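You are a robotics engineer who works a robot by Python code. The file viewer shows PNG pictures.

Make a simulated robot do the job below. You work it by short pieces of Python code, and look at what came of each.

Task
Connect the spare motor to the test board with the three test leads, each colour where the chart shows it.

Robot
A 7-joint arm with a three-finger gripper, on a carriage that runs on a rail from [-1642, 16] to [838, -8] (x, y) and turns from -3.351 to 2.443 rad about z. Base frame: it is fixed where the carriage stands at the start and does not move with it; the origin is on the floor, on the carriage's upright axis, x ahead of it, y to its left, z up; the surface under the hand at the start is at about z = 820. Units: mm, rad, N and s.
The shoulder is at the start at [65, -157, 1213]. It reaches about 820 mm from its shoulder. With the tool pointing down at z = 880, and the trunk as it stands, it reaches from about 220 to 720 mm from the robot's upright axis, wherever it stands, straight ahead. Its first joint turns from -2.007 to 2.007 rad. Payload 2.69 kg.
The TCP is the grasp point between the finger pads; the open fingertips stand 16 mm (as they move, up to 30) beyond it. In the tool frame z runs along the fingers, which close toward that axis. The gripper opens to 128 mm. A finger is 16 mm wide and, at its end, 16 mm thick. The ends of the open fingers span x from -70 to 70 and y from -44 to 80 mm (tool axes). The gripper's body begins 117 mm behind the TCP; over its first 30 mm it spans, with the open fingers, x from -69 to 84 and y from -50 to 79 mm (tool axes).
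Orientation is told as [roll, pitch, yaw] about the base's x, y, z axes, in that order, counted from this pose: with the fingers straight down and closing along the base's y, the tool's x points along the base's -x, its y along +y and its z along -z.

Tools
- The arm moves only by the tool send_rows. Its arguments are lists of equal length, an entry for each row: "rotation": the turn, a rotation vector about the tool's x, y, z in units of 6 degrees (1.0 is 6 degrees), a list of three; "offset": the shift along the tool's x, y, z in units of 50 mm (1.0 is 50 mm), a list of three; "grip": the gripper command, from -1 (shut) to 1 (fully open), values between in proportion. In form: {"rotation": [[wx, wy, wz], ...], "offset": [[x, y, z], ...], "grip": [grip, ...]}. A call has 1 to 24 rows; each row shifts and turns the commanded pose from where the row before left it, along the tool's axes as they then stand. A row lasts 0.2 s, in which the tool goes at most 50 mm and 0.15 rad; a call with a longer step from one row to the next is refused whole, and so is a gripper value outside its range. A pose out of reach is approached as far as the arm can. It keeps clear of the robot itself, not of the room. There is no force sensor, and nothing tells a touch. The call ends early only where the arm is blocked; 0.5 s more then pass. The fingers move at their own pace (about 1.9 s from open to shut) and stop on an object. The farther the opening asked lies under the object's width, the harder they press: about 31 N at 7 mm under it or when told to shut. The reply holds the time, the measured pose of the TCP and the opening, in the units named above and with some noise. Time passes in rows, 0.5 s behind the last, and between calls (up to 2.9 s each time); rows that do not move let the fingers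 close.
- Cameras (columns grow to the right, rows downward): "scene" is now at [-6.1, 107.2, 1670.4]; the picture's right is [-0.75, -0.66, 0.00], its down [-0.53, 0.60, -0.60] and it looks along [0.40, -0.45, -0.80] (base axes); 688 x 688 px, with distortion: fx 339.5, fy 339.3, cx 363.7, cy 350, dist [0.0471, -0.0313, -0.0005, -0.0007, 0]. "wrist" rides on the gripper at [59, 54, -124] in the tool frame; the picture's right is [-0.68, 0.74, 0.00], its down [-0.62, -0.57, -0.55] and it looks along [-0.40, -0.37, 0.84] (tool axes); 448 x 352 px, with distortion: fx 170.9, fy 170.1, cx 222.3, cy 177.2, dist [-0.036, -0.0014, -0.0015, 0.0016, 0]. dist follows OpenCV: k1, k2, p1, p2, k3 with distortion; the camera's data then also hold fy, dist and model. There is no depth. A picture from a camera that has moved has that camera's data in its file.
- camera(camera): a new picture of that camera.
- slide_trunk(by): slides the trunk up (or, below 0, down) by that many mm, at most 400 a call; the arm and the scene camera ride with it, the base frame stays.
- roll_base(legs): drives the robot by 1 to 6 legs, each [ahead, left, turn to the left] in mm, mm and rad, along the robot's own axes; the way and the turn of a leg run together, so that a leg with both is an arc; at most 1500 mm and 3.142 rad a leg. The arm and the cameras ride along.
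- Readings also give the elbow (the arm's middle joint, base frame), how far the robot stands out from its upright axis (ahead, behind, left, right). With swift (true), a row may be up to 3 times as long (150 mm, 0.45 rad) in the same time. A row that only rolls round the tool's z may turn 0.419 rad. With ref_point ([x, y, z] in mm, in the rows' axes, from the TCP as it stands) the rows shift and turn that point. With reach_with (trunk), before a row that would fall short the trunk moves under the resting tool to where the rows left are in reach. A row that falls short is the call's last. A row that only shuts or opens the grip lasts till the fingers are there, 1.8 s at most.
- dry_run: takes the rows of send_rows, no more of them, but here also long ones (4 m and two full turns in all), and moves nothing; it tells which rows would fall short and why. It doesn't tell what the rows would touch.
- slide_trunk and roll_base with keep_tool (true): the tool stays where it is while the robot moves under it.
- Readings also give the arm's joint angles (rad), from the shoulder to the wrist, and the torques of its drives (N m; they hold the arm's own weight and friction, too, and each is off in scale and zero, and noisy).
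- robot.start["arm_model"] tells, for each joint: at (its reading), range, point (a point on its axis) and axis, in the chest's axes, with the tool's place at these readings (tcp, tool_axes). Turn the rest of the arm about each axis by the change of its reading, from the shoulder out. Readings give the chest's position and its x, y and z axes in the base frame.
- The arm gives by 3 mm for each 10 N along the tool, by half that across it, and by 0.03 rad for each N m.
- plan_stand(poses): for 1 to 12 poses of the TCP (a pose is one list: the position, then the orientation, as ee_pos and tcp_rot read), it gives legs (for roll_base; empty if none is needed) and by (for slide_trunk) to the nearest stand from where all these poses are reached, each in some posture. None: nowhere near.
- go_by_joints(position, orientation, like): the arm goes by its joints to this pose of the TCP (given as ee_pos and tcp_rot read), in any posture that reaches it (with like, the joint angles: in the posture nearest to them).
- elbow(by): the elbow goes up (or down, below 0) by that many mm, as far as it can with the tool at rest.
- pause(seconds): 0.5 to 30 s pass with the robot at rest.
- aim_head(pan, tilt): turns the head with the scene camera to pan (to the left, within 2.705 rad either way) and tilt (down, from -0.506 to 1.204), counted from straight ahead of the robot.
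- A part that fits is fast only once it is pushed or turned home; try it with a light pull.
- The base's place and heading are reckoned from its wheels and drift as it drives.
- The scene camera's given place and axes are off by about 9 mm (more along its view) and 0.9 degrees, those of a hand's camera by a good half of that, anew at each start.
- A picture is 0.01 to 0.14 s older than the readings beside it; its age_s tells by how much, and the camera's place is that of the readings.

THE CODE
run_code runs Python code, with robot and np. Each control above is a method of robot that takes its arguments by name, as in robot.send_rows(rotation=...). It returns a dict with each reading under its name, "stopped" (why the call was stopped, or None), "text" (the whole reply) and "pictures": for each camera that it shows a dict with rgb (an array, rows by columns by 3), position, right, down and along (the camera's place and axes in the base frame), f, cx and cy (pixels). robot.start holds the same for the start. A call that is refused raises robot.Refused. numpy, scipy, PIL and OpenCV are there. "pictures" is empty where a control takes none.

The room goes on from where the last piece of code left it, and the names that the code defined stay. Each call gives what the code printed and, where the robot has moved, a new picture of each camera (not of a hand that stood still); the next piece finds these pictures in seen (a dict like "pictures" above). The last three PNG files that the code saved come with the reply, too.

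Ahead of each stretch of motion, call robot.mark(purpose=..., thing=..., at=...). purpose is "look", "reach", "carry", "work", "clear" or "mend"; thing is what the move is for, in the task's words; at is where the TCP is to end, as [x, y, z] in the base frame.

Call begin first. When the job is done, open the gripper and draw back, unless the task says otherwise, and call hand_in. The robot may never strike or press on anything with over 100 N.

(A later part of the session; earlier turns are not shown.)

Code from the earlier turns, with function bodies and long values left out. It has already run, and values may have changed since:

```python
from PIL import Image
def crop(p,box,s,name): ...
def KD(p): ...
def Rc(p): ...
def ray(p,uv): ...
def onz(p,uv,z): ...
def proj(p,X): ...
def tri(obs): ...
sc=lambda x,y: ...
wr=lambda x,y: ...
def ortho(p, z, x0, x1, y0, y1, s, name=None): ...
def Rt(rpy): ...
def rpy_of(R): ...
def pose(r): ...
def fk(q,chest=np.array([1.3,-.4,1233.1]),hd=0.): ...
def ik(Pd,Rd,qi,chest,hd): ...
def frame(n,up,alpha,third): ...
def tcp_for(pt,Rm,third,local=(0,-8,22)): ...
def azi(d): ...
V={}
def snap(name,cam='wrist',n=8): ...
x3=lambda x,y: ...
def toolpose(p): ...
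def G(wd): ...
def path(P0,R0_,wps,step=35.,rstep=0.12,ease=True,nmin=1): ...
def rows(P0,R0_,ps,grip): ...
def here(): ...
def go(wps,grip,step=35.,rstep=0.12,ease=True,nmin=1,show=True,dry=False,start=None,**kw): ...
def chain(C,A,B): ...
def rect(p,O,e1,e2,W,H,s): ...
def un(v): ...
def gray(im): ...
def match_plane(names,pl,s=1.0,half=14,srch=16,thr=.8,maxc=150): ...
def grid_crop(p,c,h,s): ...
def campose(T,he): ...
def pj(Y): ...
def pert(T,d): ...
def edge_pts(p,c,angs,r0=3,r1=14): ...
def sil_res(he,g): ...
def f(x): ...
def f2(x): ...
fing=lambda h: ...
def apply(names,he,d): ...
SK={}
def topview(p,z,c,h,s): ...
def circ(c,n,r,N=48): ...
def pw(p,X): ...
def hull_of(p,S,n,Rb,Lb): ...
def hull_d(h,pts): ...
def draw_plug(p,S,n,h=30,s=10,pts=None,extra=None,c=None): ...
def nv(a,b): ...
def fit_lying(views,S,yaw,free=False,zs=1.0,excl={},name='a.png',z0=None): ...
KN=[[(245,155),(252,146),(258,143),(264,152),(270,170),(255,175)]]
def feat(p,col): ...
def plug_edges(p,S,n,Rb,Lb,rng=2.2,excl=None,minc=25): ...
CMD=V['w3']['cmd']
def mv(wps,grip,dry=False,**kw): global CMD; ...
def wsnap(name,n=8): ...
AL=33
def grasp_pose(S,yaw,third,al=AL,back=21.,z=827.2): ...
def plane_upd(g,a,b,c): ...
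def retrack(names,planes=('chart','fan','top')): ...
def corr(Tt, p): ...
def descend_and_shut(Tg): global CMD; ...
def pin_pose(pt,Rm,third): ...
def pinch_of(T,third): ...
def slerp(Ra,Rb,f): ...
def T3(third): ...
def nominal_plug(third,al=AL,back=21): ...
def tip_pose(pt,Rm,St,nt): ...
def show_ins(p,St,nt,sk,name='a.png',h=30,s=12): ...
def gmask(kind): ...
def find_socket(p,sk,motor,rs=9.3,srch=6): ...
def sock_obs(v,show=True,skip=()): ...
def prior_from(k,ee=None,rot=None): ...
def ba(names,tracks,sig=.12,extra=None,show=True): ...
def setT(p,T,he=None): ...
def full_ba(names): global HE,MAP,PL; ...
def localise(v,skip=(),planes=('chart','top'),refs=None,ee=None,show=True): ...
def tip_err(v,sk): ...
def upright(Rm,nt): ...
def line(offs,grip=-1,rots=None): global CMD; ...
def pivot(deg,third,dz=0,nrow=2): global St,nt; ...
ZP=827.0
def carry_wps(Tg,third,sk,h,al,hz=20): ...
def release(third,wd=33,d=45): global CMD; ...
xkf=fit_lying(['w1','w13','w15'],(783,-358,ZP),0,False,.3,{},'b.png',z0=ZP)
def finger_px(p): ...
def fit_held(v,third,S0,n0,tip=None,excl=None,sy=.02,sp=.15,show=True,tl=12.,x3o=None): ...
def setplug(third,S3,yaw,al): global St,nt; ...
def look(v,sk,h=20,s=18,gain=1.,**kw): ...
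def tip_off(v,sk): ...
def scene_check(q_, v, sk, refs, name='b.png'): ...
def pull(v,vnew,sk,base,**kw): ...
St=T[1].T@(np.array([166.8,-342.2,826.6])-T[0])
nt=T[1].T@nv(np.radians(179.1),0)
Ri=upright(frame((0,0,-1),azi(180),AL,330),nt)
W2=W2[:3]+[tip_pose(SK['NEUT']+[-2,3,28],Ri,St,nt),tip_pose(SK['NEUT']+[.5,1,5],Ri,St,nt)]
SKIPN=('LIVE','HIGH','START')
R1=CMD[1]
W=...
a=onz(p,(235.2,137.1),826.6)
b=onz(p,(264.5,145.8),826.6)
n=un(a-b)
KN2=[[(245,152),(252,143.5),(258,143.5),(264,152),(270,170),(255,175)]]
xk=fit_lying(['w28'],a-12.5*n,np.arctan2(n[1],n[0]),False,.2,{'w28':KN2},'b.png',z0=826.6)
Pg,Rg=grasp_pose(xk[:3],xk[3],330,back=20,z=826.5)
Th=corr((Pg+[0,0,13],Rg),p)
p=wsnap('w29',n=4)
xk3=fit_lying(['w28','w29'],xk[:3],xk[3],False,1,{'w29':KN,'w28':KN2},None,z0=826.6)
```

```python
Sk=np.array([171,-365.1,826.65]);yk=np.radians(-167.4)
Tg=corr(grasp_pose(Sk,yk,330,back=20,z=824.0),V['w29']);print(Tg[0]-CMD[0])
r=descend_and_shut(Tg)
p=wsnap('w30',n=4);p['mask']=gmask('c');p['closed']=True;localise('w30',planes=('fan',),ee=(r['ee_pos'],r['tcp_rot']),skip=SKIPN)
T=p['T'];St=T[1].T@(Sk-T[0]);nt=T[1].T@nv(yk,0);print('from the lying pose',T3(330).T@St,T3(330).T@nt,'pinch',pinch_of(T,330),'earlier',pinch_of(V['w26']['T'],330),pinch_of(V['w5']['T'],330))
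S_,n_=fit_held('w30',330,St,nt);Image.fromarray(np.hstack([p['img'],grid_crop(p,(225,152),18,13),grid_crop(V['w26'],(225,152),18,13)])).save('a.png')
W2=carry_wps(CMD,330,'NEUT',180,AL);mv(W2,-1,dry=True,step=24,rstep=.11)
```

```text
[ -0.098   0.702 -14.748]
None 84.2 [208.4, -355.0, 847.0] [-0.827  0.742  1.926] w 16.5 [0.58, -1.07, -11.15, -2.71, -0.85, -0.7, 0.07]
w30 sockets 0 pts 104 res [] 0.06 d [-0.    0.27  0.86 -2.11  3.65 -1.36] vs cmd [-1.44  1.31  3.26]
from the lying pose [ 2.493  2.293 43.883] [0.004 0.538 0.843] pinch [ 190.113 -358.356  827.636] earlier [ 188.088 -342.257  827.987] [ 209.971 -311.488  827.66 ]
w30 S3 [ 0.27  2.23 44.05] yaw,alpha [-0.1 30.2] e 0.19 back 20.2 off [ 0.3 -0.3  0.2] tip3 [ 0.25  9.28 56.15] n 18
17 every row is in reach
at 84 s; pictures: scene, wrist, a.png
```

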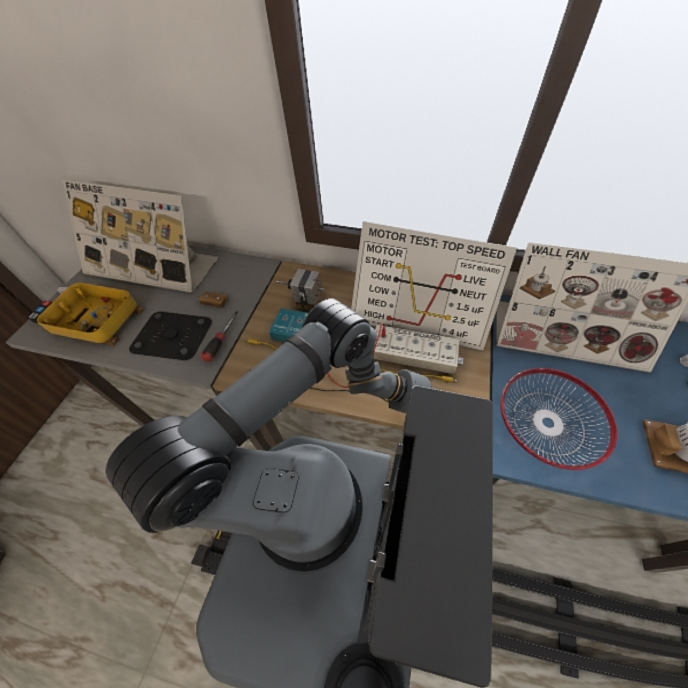

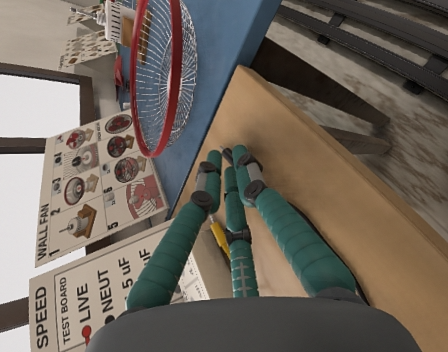

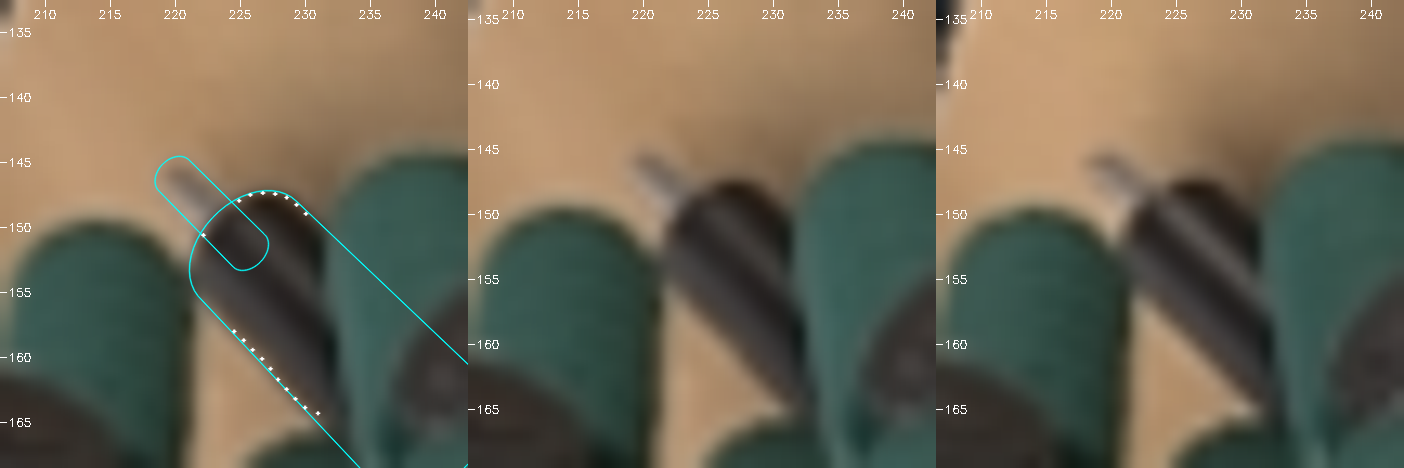

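```python
robot.mark(purpose='carry',thing='black test lead plug to the NEUT socket',at=W2[-1][0].tolist())
g=pinch_of(CMD,330);Ri=frame((0,0,-1),azi(180),AL,330)
Wm=pin_pose(g+[14,-10,50],slerp(CMD[1],Ri,.18),330)
r=mv([W2[0],Wm],-1,step=14,rstep=.07)
p=wsnap('w31',n=4);p['mask']=gmask('c');p['closed']=True
S_,n_=fit_held('w31',330,S_,n_);Image.fromarray(np.hstack([p['img'],grid_crop(p,(225,152),18,13),grid_crop(V['w30'],(225,152),18,13)])).save('a.png')
```

```text
rows 6 stopped None t 86.0 ee [215.9, -368.7, 901.5] w 16.5
 cam-tcp [ 214.801 -368.246  899.881] err [-2.038 -1.331  0.675] rot err deg [-0.151 -0.009  0.328]
 q [0.101, 2.072, 1.112, 1.735, -2.231, 0.607, 0.009] tau [-0.27, 0.16, -13.95, -3.67, -0.36, 1.06, 0.08] chest [391.8, -3.6, 1229.7]
w31 S3 [ 0.31  2.53 43.79] yaw,alpha [ 0.  32.2] e 0.12 back 20.2 off [ 0.3 -0.5  0.3] tip3 [ 0.31 10.   55.63] n 18
at 86 s; pictures: scene, wrist, a.png
```

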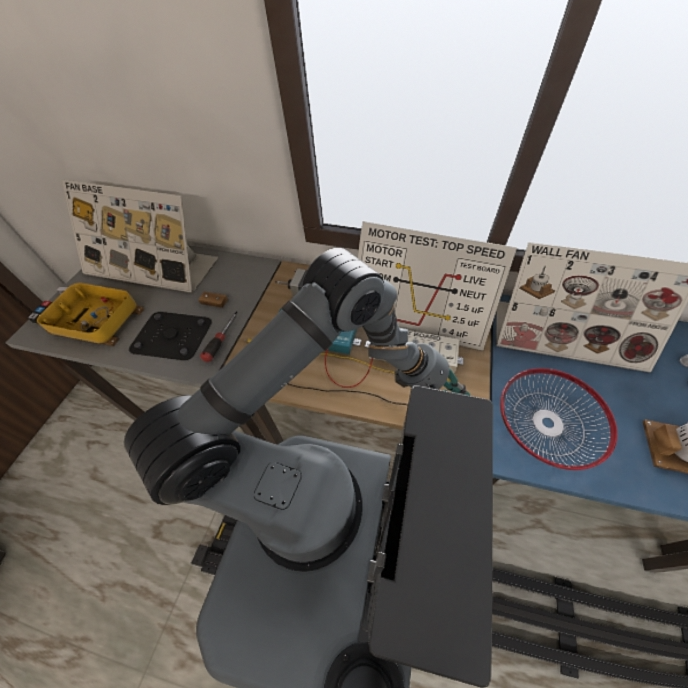

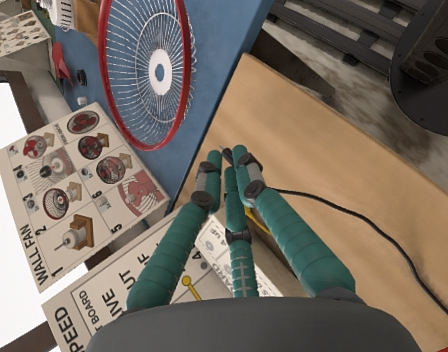

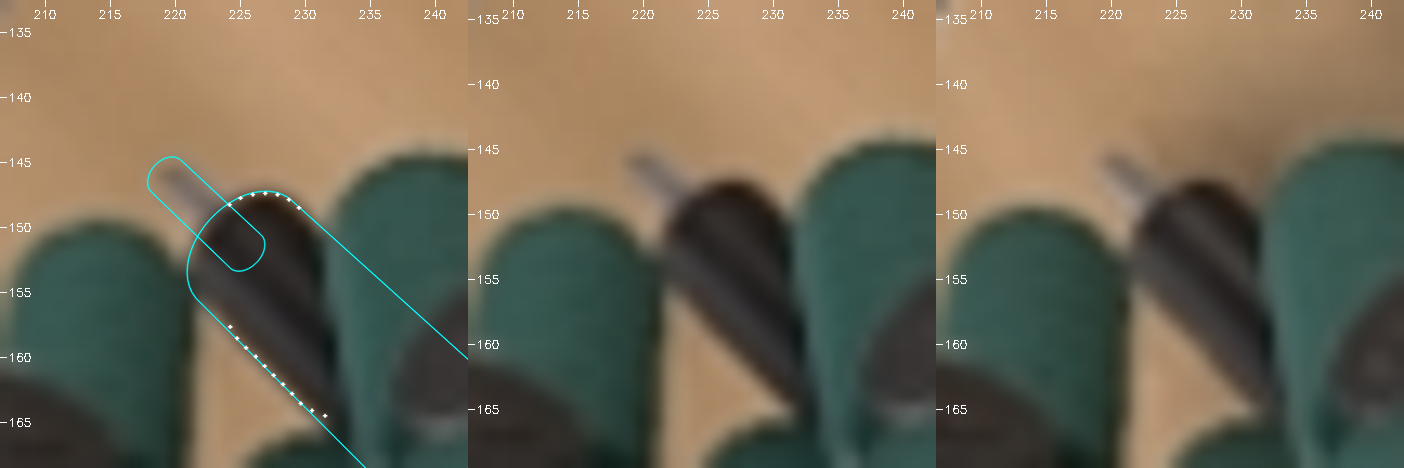

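```python
setplug(330,(.4,2.6,44.3),0,32.5);Ri=upright(frame((0,0,-1),azi(180),AL,330),nt);R1=CMD[1]
W2=[pin_pose((260,-425,915),slerp(R1,Ri,.35),330),pin_pose((340,-500,940),slerp(R1,Ri,.82),330),tip_pose(SK['NEUT']+[-2,4,27],Ri,St,nt),tip_pose(SK['NEUT']+[.6,2,5],Ri,St,nt)]
mv(W2,-1,dry=True,step=20,rstep=.09)
r=mv(W2,-1,step=20,rstep=.09)
p=look('w32','NEUT',skip=SKIPN);S_,n_=fit_held('w32',330,St,nt,sp=.05);crop(p,(0,0,448,352),3,'b.png')
```

```text
17 every row is in reach
rows 17 stopped None t 89.9 ee [362.1, -539.3, 917.8] w 16.5
 cam-tcp [ 362.721 -539.353  916.322] err [-0.73  -2.018 -2.308] rot err deg [-0.024  0.284  0.064]
 q [1.689, 0.398, 1.122, 1.4, 0.253, 1.185, -2.307] tau [0.15, -0.02, -14.64, -3.15, 0.52, 0.92, 0.08] chest [391.7, -4.5, 1230.3]
w32 sockets 6 pts 93 res [0.03 0.02 0.04 0.07 0.12 0.48] 0.13 d [ 0.81  0.45  0.24 -0.12 -0.07  2.3 ] vs cmd [ 0.01 -1.08 -0.97]
tip - socket [0.456 0.986 3.969] axis [-0.003 -0.001 -1.   ]
w32 S3 [ 0.36  2.79 43.9 ] yaw,alpha [ 0.2 32.9] e 0.28 back 20.4 off [ 0.3 -0.6  0.4] tip3 [ 0.4  10.38 55.66] n 19
at 90 s; pictures: scene, wrist, a.png, b.png
```

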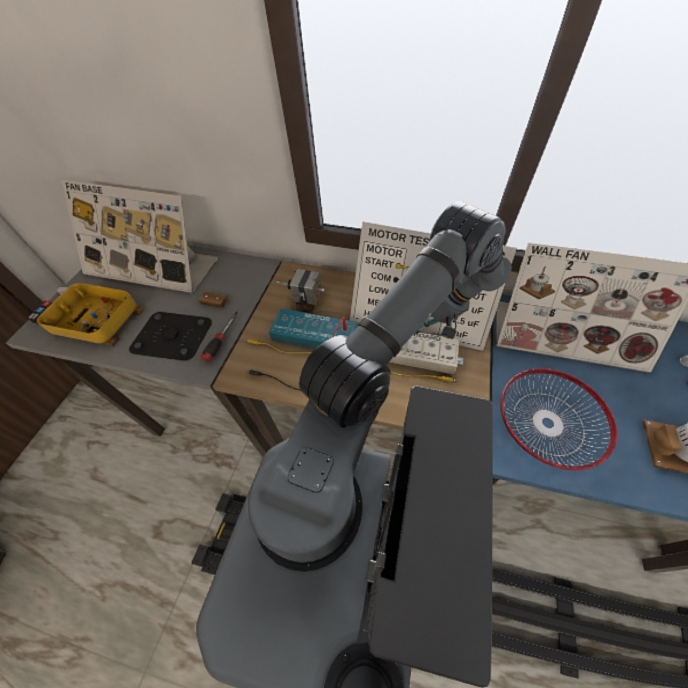

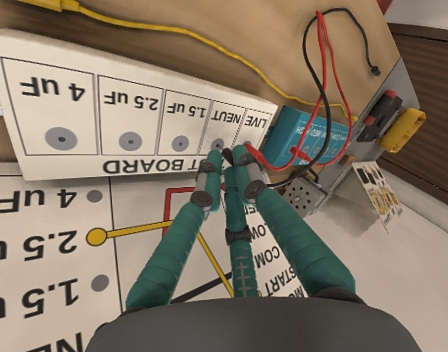

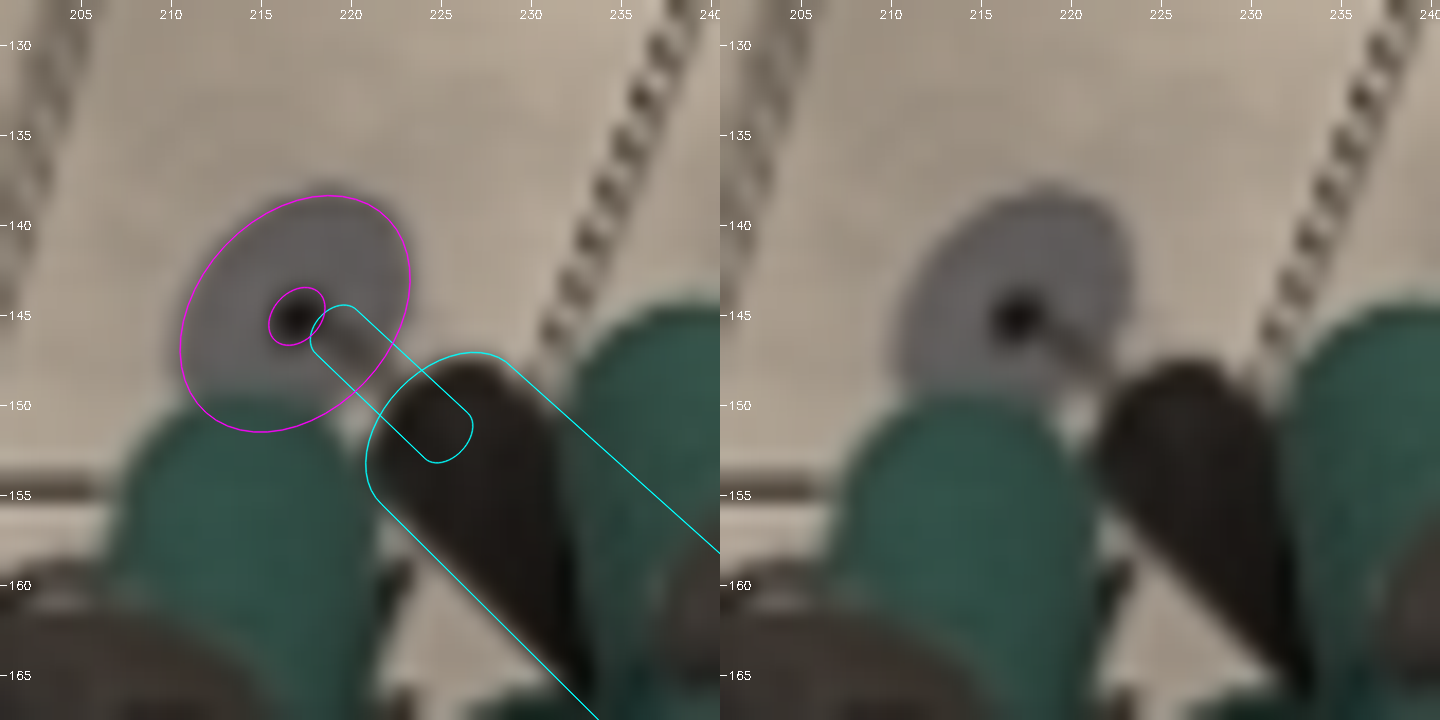

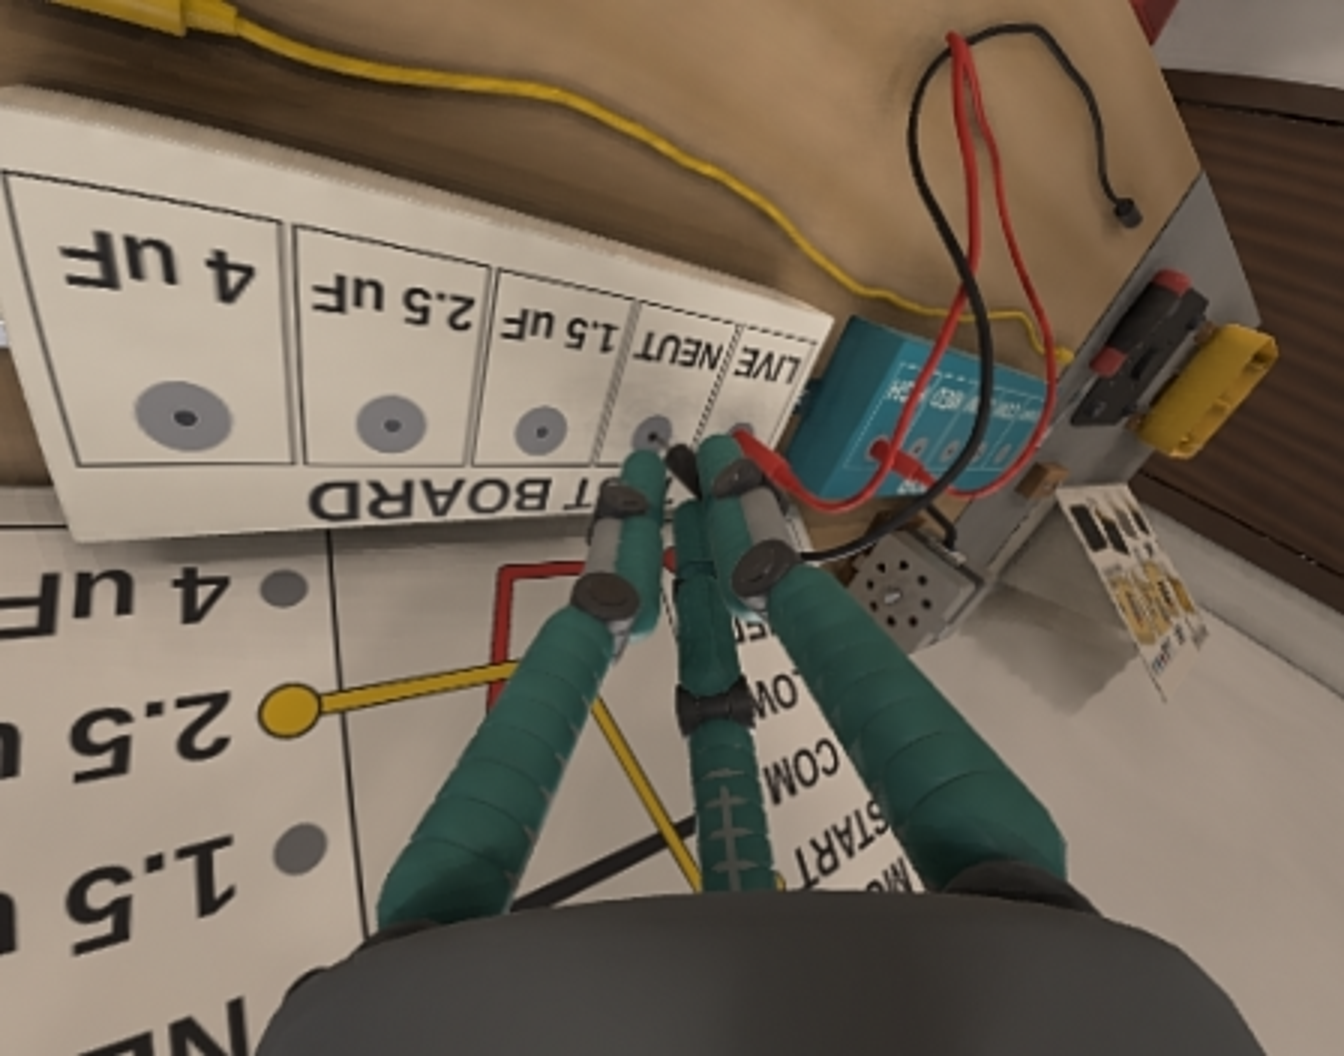

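```python
def insert(v,sk,tag,dxy=(0,0),**kw):
    e=tip_off(v,sk);base=(V[v]['T'][0]-CMD[0])[2];c=-e[:2]+np.array(dxy)
    robot.mark(purpose='work',thing='press the plug into the '+sk+' socket',at=(CMD[0]+[c[0],c[1],-e[2]-14]).tolist())
    z0=-(e[2]-2.)
    line([(c[0],c[1],z0),(c[0],c[1],z0-2.2),(c[0],c[1],z0-4.4),(c[0],c[1],z0-6.5)])
    look(tag,sk,**kw);e2=tip_off(tag,sk)
    return base,e2
base,e2=insert('w32','NEUT','w33',skip=SKIPN)
```

```text
stopped None t 90.9 ee-cmd [-0.795 -2.579  0.139] cam-cmd [-1.48  -0.636 -0.713] w 16.5 tau [1.7, 0.3, -14.0, -4.09, 0.08, 0.42, 0.06]
w33 sockets 4 pts 90 res [0.   0.04 0.13 0.02] 0.14 d [ 0.48  0.23  0.85 -0.31 -1.66  1.08] vs cmd [-0.39 -1.01  0.63]
tip - socket [-0.193  0.109 -2.819] axis [ 0.001  0.    -1.   ]
at 91 s; pictures: scene, wrist, a.png
```

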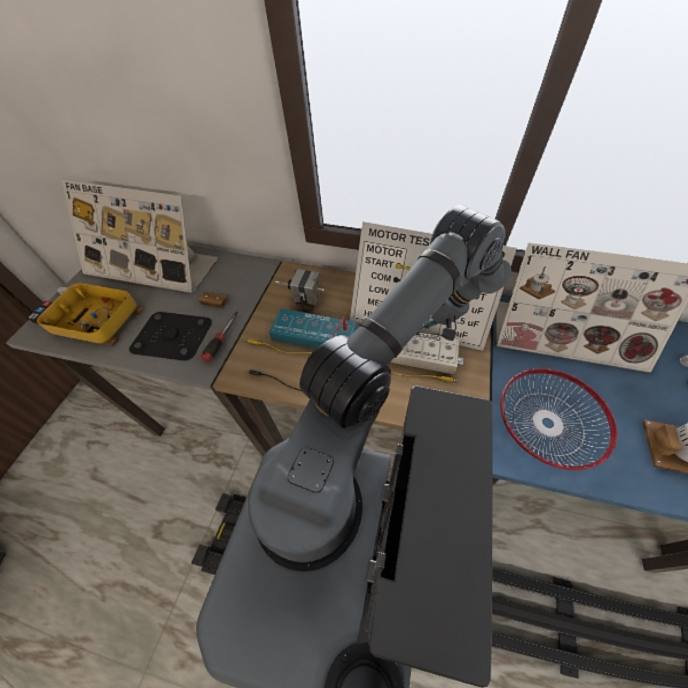

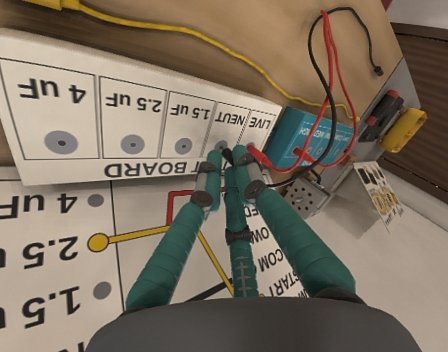

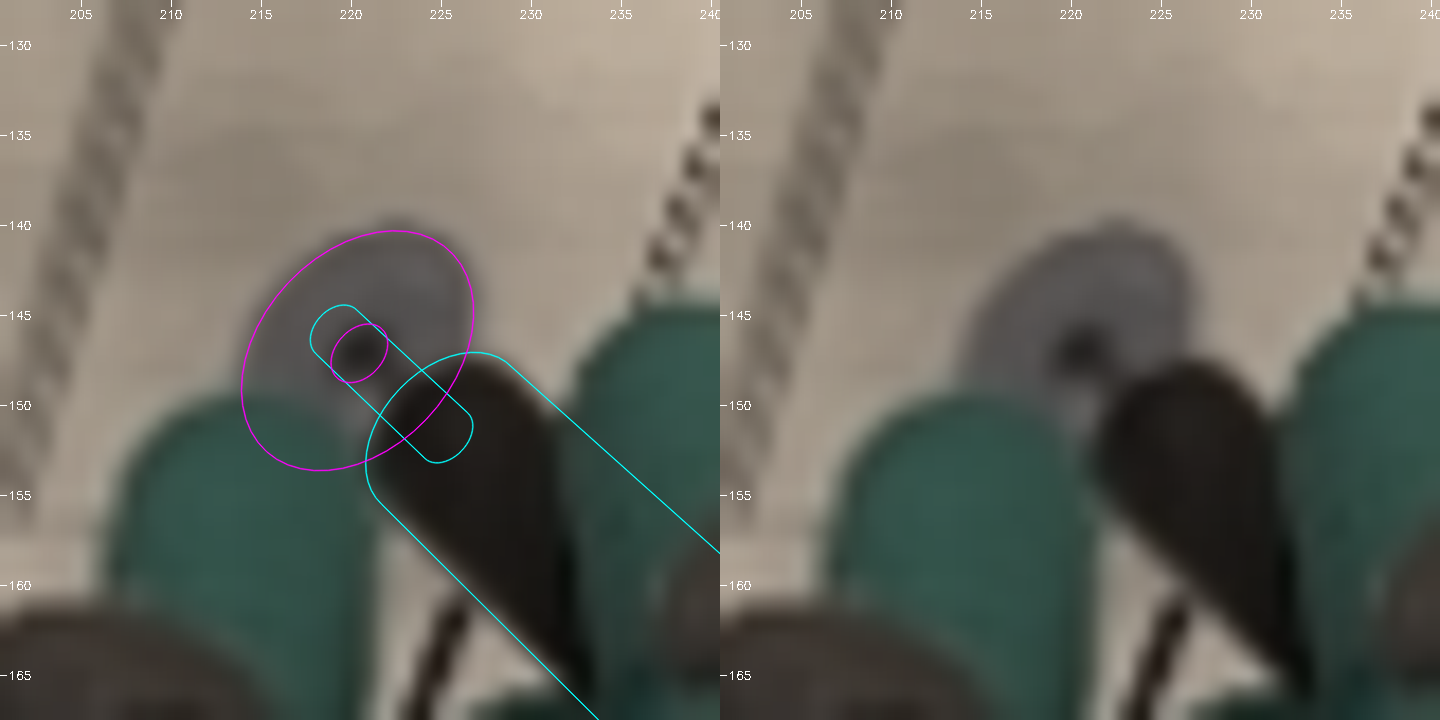

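```python
def press(v,sk,tag,over=5.,dxy=(0,0),**kw):
    d=tip_off(v,sk)[2]+13.8+over;fr=[.22,.46,.7,.87,1]
    line([(dxy[0]*min(1,2*f),dxy[1]*min(1,2*f),-d*f) for f in fr]);return look(tag,sk,**kw)
p=press('w33','NEUT','w34',skip=SKIPN)
```

```text
stopped None t 92.1 ee-cmd [-2.795 -1.579  4.921] cam-cmd [-1.497 -0.983  5.377] w 16.5 tau [1.04, -0.43, -9.43, -2.55, -0.73, -1.34, 0.05]
w34 sockets 4 pts 80 res [0.02 0.03 0.09 0.01] 0.15 d [ 0.3   0.51  1.61 -0.96 -2.06  0.78] vs cmd [-1.35 -0.47  5.58]
tip - socket [ -0.815   0.457 -13.711] axis [ 0.007 -0.002 -1.   ]
at 92 s; pictures: scene, wrist, a.png
```

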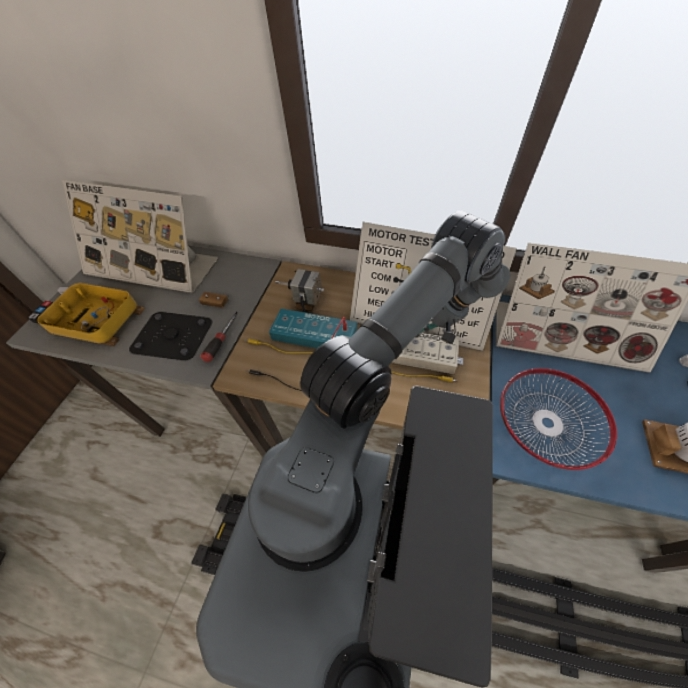

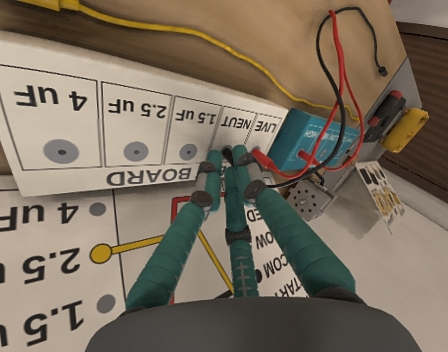

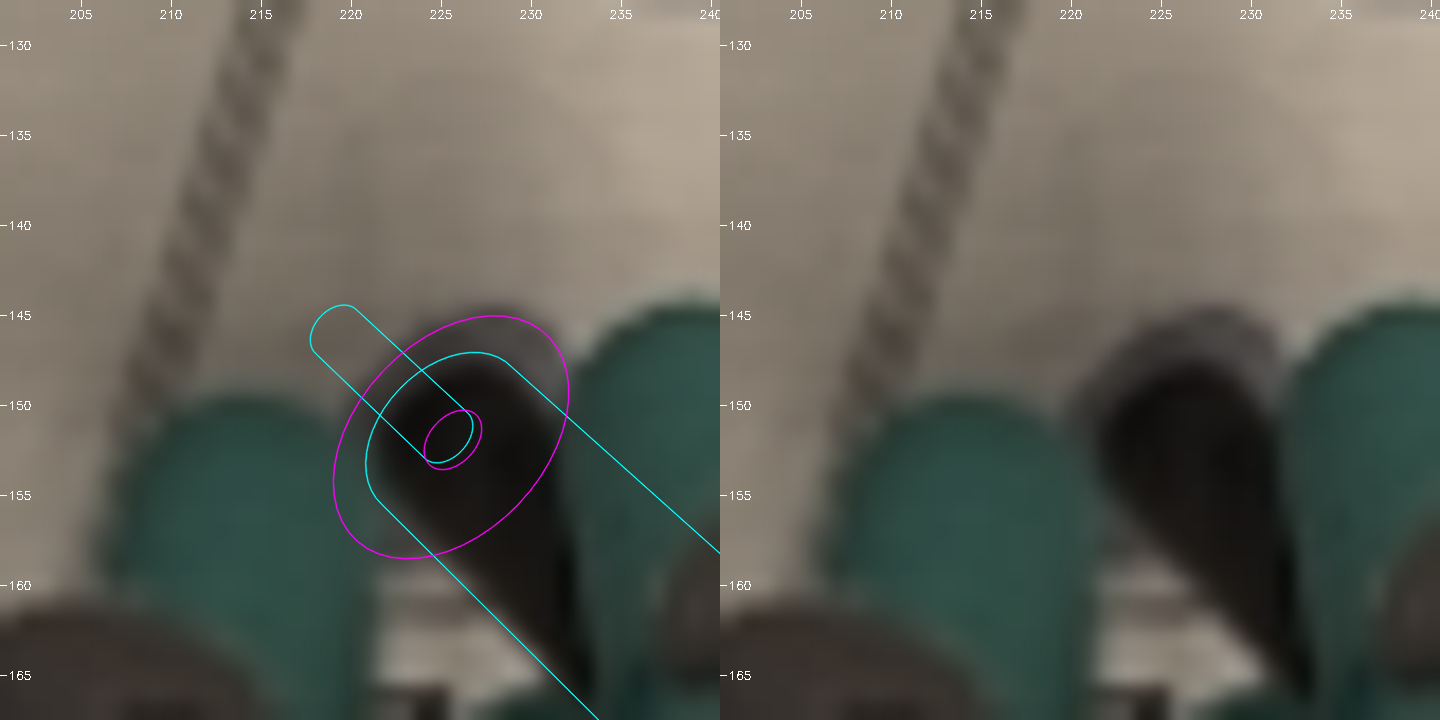

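```python
p=pull('w34','w35','NEUT',0.,skip=SKIPN)
COL='k';xkf=fit_lying(['w35','w32'],xkf[:3],xkf[3],False,.3,{},'b.png',z0=826.8)
```

```text
stopped None t 93.0 ee-cmd [-1.095 -1.879 -1.455] cam-cmd [-0.961 -1.339 -2.122] w 16.5 tau [0.82, -0.51, -17.3, -4.1, 1.39, 2.02, 0.08]
w35 sockets 4 pts 80 res [0.03 0.03 0.06 0.05] 0.17 d [ 0.31  0.4  -0.18 -0.89  1.51  0.66] vs cmd [-0.48 -0.84 -1.56]
tip - socket [ -0.878   0.462 -13.652] axis [-0.01   0.003 -1.   ]
tool rose by [-0.06  0.01  0.06]
S [ 785.836 -357.74   826.773] yaw/pitch [-1.596  0.234] R,L [ 5.85  29.607] n [25, 24] rms px 0.153
at 93 s; pictures: scene, wrist, a.png, b.png
```

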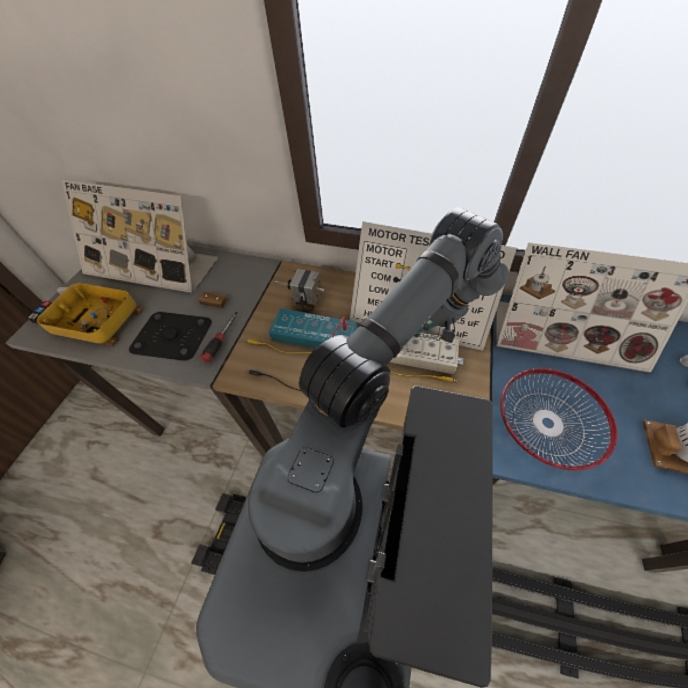

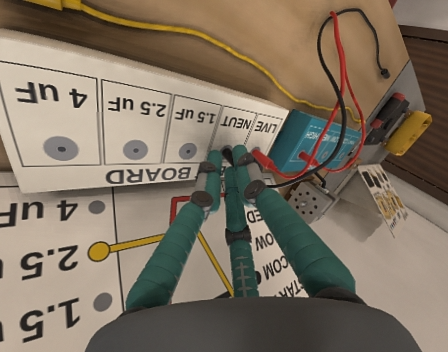

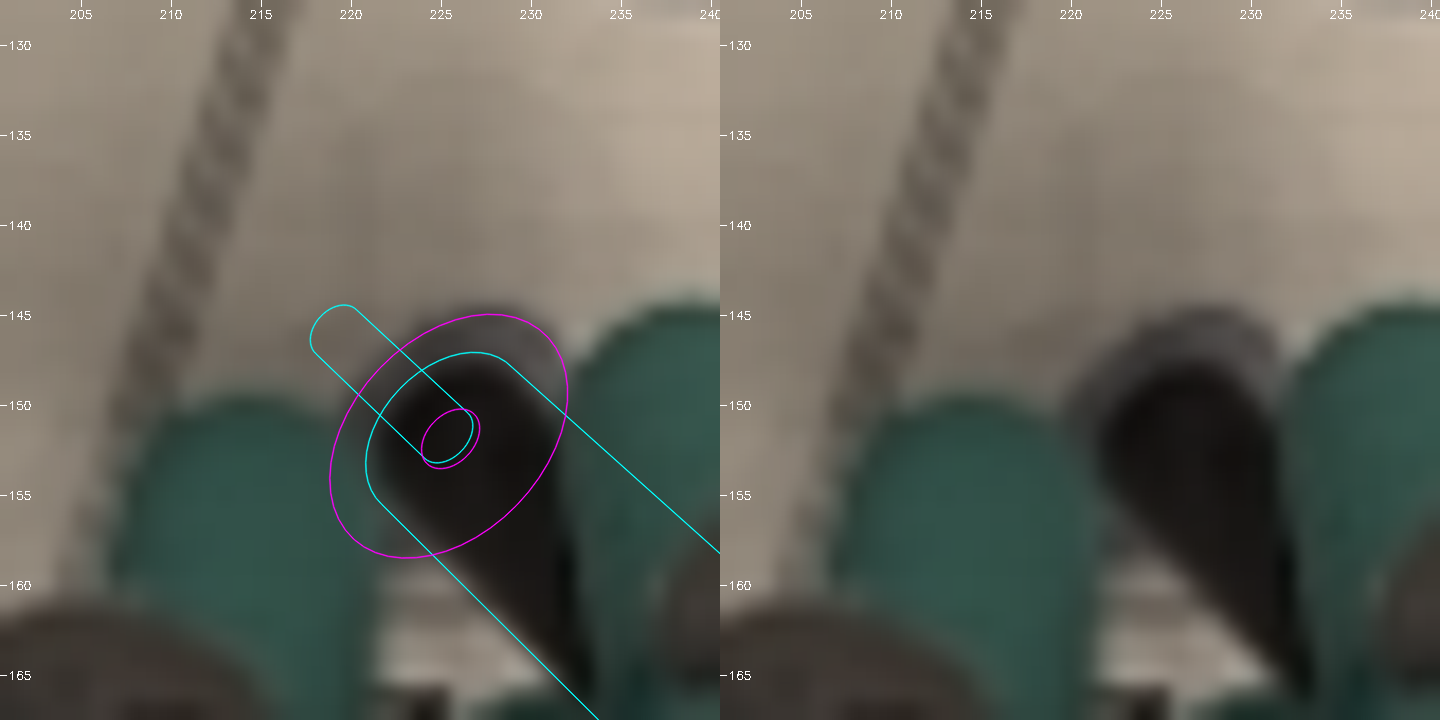

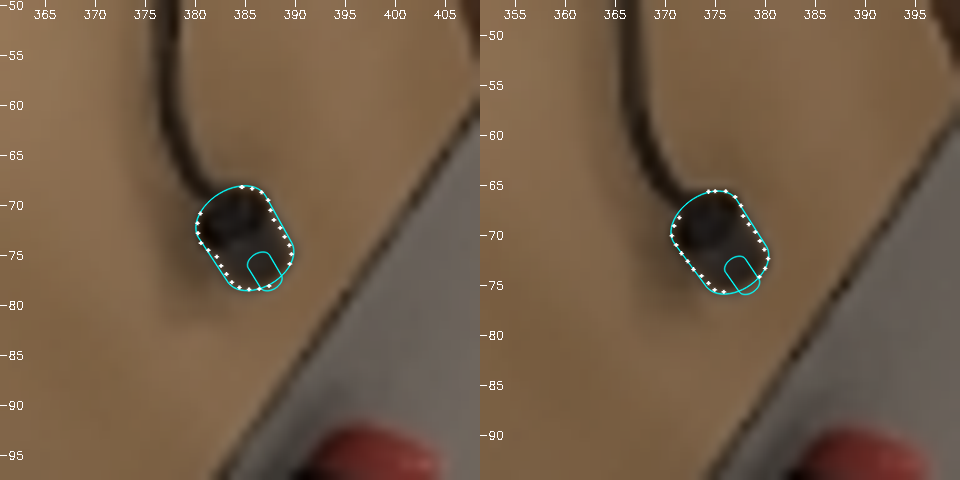

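```python
r=release(330)
Pg,Rg=grasp_pose((785.3,-357.9,ZP),np.radians(-1.5),90,back=20,z=827)
R1=CMD[1]
W=[(np.array([345,-520,1010.]),slerp(R1,Rg,.1)),(np.array([450,-460,1030.]),slerp(R1,Rg,.35)),(np.array([630,-385,1000.]),slerp(R1,Rg,.72)),(Pg+[-22,0,62],Rg),(Pg+[.7,1.3,14],Rg)]
robot.mark(purpose='reach',thing='black test lead, plug for the motor',at=Pg.tolist())
W2=carry_wps((Pg,Rg),90,'COM',0,AL);t=robot.dry_run(**rows(*CMD,W+[(Pg,Rg)]+W2,0))['text'];print(t)
assert t.startswith('every')
r=mv(W,G(33),step=35)
p=wsnap('w36',n=4);prior_from('w36',r['ee_pos'],r['tcp_rot']);setT(p,p['prior']);print(p['T'][0]-CMD[0])
xk2=fit_lying(['w36'],xkf[:3],xkf[3],False,.2,{'w36':[[(195,158),(208,158),(208,170),(195,172)]]},None,z0=826.7)
Image.fromarray(np.hstack([draw_plug(p,xk2[:3],nv(*xk2[3:5]),h=25,s=12),grid_crop(p,pw(p,xk2[:3]-10*nv(*xk2[3:5]))[0],25,12)])).save('a.png')
```

```text
stopped None t 94.6 ee-cmd [-0.116 -0.279  0.293] cam-cmd [-0.021 -0.851  0.544] w 33.2 tau [0.59, -0.64, -14.27, -3.88, 0.45, 1.03, 0.04]
every row is in reach
rows 18 stopped None t 98.7 ee [747.5, -355.6, 860.3] w 33.2
 cam-tcp [ 747.063 -354.781  860.085] err [-1.003  0.826 -1.751] rot err deg [ 0.065  0.054 -0.058]
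 q [0.759, 1.026, 1.393, 2.098, 1.304, 1.133, -2.299] tau [-0.29, 0.31, -10.63, 1.32, -0.51, 1.05, 0.01] chest [391.7, -3.9, 1228.2]
[-0.603  0.32  -1.264]
S [ 784.878 -357.303  826.712] yaw/pitch [-2.776  1.028] R,L [ 5.783 29.777] n [39] rms px 0.255
at 99 s; pictures: scene, wrist, a.png
```

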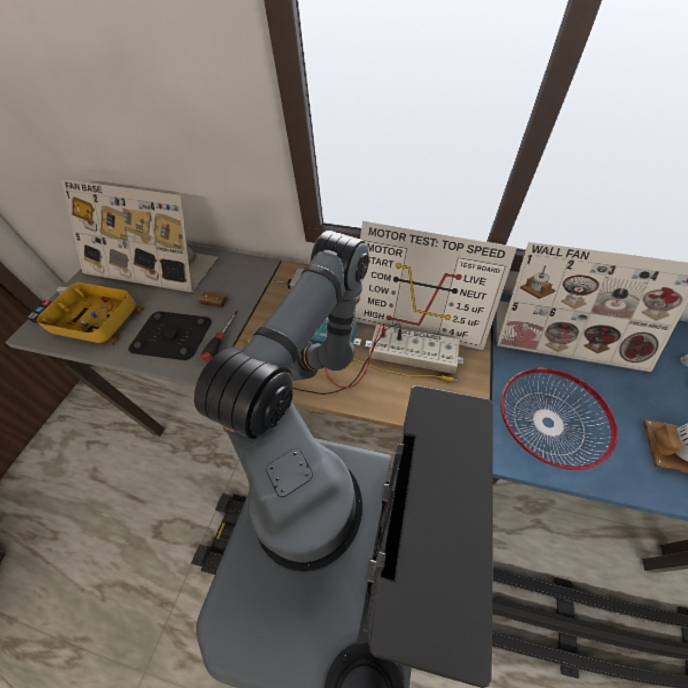

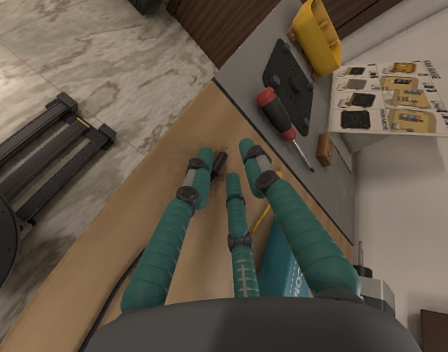

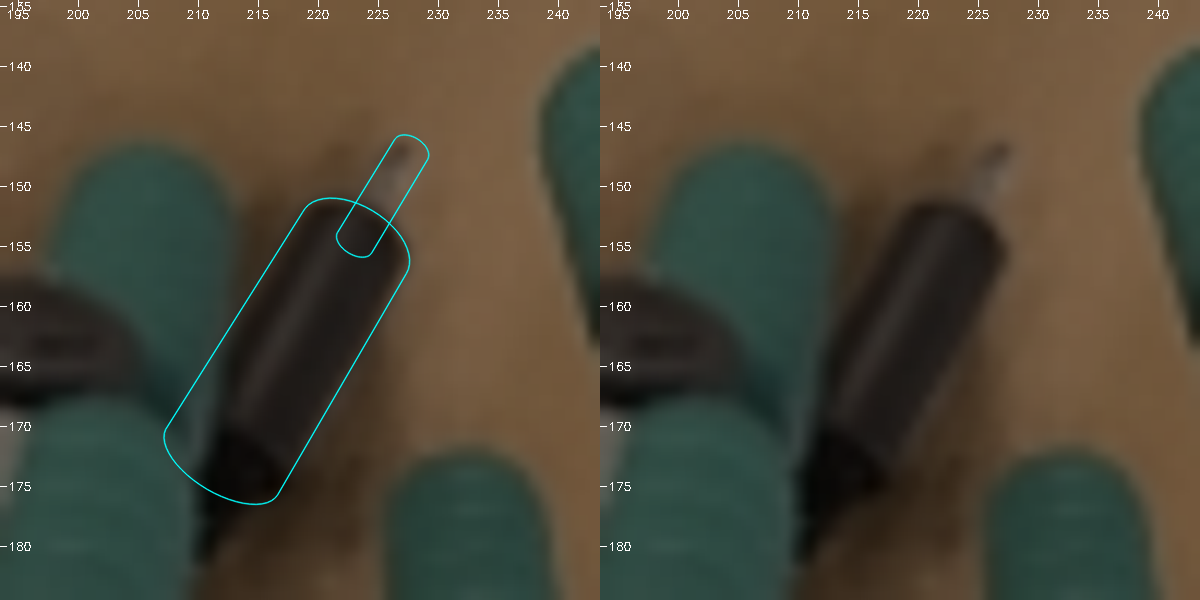

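```python
Sk=np.array([785.0,-357.4,826.7]);yk=np.radians(-1.8)
Tg=corr(grasp_pose(Sk,yk,90,back=20,z=824.5),V['w36']);print(Tg[0]-CMD[0])
r=descend_and_shut(Tg)
p=wsnap('w37',n=3);p['mask']=gmask('c');p['closed']=True
St,nt,_=nominal_plug(90,AL,21);S_,n_=fit_held('w37',90,St,nt,sp=.05)
assert 13<r['gripper_width']<18
W2=carry_wps(CMD,90,'COM',0,AL)
robot.mark(purpose='carry',thing='black test lead plug to the motor COM socket',at=W2[-1][0].tolist())
g=pinch_of(CMD,90);Ri=frame((0,0,-1),azi(0),AL,90)
r=mv([W2[0],pin_pose(g+[-10,-12,50],slerp(CMD[1],Ri,.18),90)],-1,step=14,rstep=.07)
p=wsnap('w38',n=4);p['mask']=gmask('c');p['closed']=True;p['rgb']=np.clip(p['f32']*1.6,0,255).astype(np.uint8)
S_,n_=fit_held('w38',90,S_,n_,sp=.05);Image.fromarray(np.hstack([p['img'],grid_crop(p,(230,150),18,13),V['w37']['img']])).save('a.png')
```

```text
[ -0.391  -0.922 -15.236]
None 104.5 [746.2, -356.4, 848.2] [-1.475  0.128  1.599] w 15.0 [0.58, -0.25, -9.7, -0.33, 0.52, -0.04, 0.08]
w37 S3 [-0.29  2.64 43.62] yaw,alpha [ 0.  33.7] e 0.48 back 20.1 off [-0.3 -0.8  0.5] tip3 [-0.28 10.4  55.27] n 23
rows 6 stopped None t 106.7 ee [742.4, -367.5, 899.2] w 15.0
 cam-tcp [ 742.121 -368.008  899.428] err [-2.077  0.683 -1.361] rot err deg [-0.046  0.113  0.167]
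 q [0.684, 0.93, 1.037, 2.279, 1.525, 0.845, -2.063] tau [0.59, -0.18, -10.3, -0.17, -0.35, 1.13, 0.02] chest [391.3, -3.1, 1231.5]
w38 S3 [-0.86  2.38 44.62] yaw,alpha [-1.5 32. ] e 0.38 back 20.8 off [-0.3 -1.   0.6] tip3 [-1.22  9.8  56.49] n 25
at 108 s; pictures: scene, wrist, a.png
```

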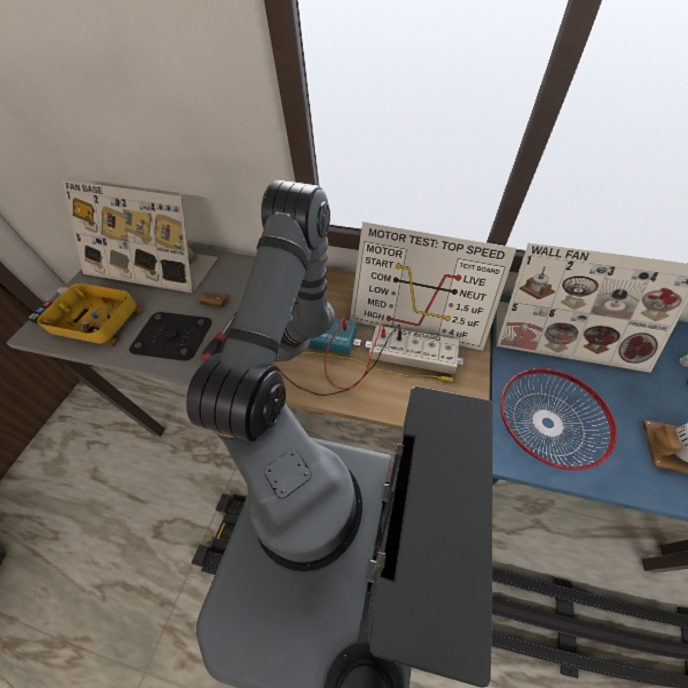

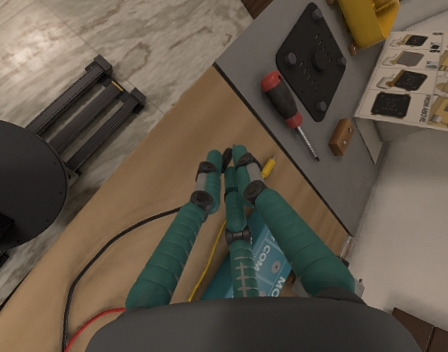

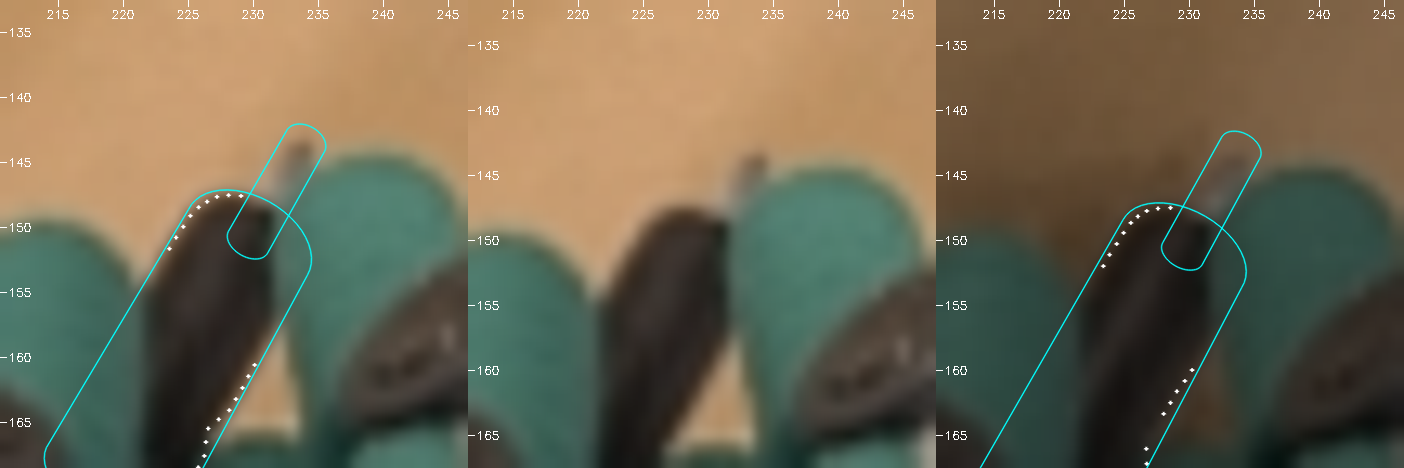

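```python
setplug(90,(-.8,2.3,44.9),-1.4,32.3);Ri=upright(frame((0,0,-1),azi(0),AL,90),nt);R1=CMD[1]
W2=[pin_pose((735,-425,915),slerp(R1,Ri,.35),90),pin_pose((708,-500,940),slerp(R1,Ri,.82),90),tip_pose(SK['COM']+[2,4,27],Ri,St,nt),tip_pose(SK['COM']+[1.8,0.3,5],Ri,St,nt)]
ps=path(*CMD,W2,20,.09);t=robot.dry_run(**rows(*CMD,ps,-1))['text'];print(t);assert t.startswith('every')
r=mv(W2,-1,step=20,rstep=.09)
SKIPM=('LIVE','NEUT','1.5','2.5','4','HIGH')
REFS={'chart':['w1','w14'],'top':['w19','w24'],'fan':['w3']}
p=look('w39','COM',skip=SKIPM,gain=1.4);S_,n_=fit_held('w39',90,St,nt,sp=.05);crop(p,(0,0,448,352),3,'b.png')
```

```text
would fall short: row 16 (row 16: the arm is stretched; short by 7.0 mm and 0.017 rad; no clear posture reaches the last pose from here; it does with the tool turned by [0.0, -0.262, 0.0] rad about the base axes; with reach_with the robot looks for a place from which the rows are in reach)
Traceback (most recent call last):
  File "code61", line 4, in <module>
    ps=path(*CMD,W2,20,.09);t=robot.dry_run(**rows(*CMD,ps,-1))['text'];print(t);assert t.startswith('every')
                                                                                        ~~~~~~~~~~~~^^^^^^^^^
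AssertionError
at 110 s; pictures: scene, wrist
```

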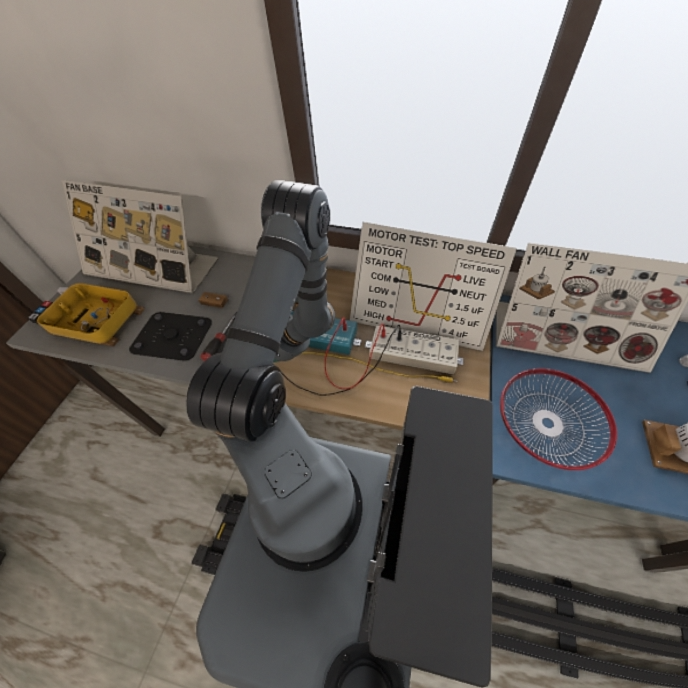

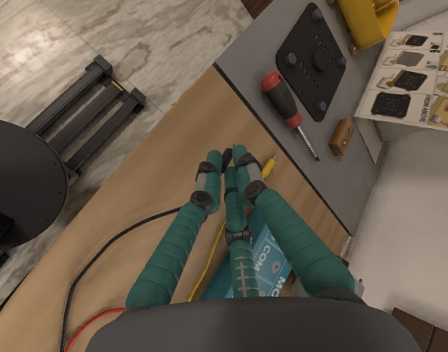

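```python
for h in(35,45):
    Ri=upright(frame((0,0,-1),azi(h),AL,90),nt)
    W2=[pin_pose((735,-425,915),slerp(R1,Ri,.35),90),pin_pose((708,-500,940),slerp(R1,Ri,.82),90),tip_pose(SK['COM']+[2,4,27],Ri,St,nt),tip_pose(SK['COM']+[1.8,0.3,5],Ri,St,nt)]
    ps=path(*CMD,W2,20,.09);print(h,len(ps),robot.dry_run(**rows(*CMD,ps+[tip_pose(SK['COM']+[0,0,-22],Ri,St,nt)],-1))['text'])
    q=np.array(r['joint angles'])
    for i,(pz,rz) in enumerate(ps+[tip_pose(SK['COM']+[0,0,-22],Ri,St,nt)]):
        q,e=ik(pz,rz,q,(392,-3,1231),-.007)
        if i%3==0 or i==len(ps): print('   ',q.round(2),round(e,1))
```

```text
35 18 every row is in reach
    [ 0.69  0.89  0.99  2.28  1.53  0.8  -2.  ] 0.0
    [ 0.77  0.61  0.78  2.24  1.41  0.5  -1.57] 0.0
    [ 0.89  0.26  0.69  2.13  0.65  0.3  -0.6 ] 0.0
    [ 0.73  0.35  0.73  1.91 -0.28  0.49  0.13] 0.0
    [ 0.67  0.32  0.82  1.71 -0.71  0.75  0.31] 0.0
    [ 0.66  0.26  1.02  1.47 -1.01  0.99  0.34] 0.0
    [ 0.67  0.25  1.19  1.37 -1.07  0.95  0.43] 0.0
45 19 every row is in reach
    [ 0.69  0.89  0.99  2.28  1.53  0.8  -2.01] 0.0
    [ 0.75  0.65  0.79  2.24  1.43  0.52 -1.66] 0.0
    [ 0.89  0.29  0.69  2.17  0.93  0.29 -0.96] 0.0
    [ 0.74  0.38  0.7   2.   -0.14  0.37 -0.04] 0.0
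    [ 0.62  0.42  0.76  1.84 -0.66  0.57  0.25] 0.0
    [ 0.58  0.4   0.9   1.68 -1.02  0.76  0.35] 0.0
    [ 0.56  0.39  1.06  1.57 -1.19  0.8   0.45] 0.0
    [ 0.56  0.39  1.13  1.54 -1.23  0.77  0.51] 0.0
at 113 s; pictures: scene, wrist
```

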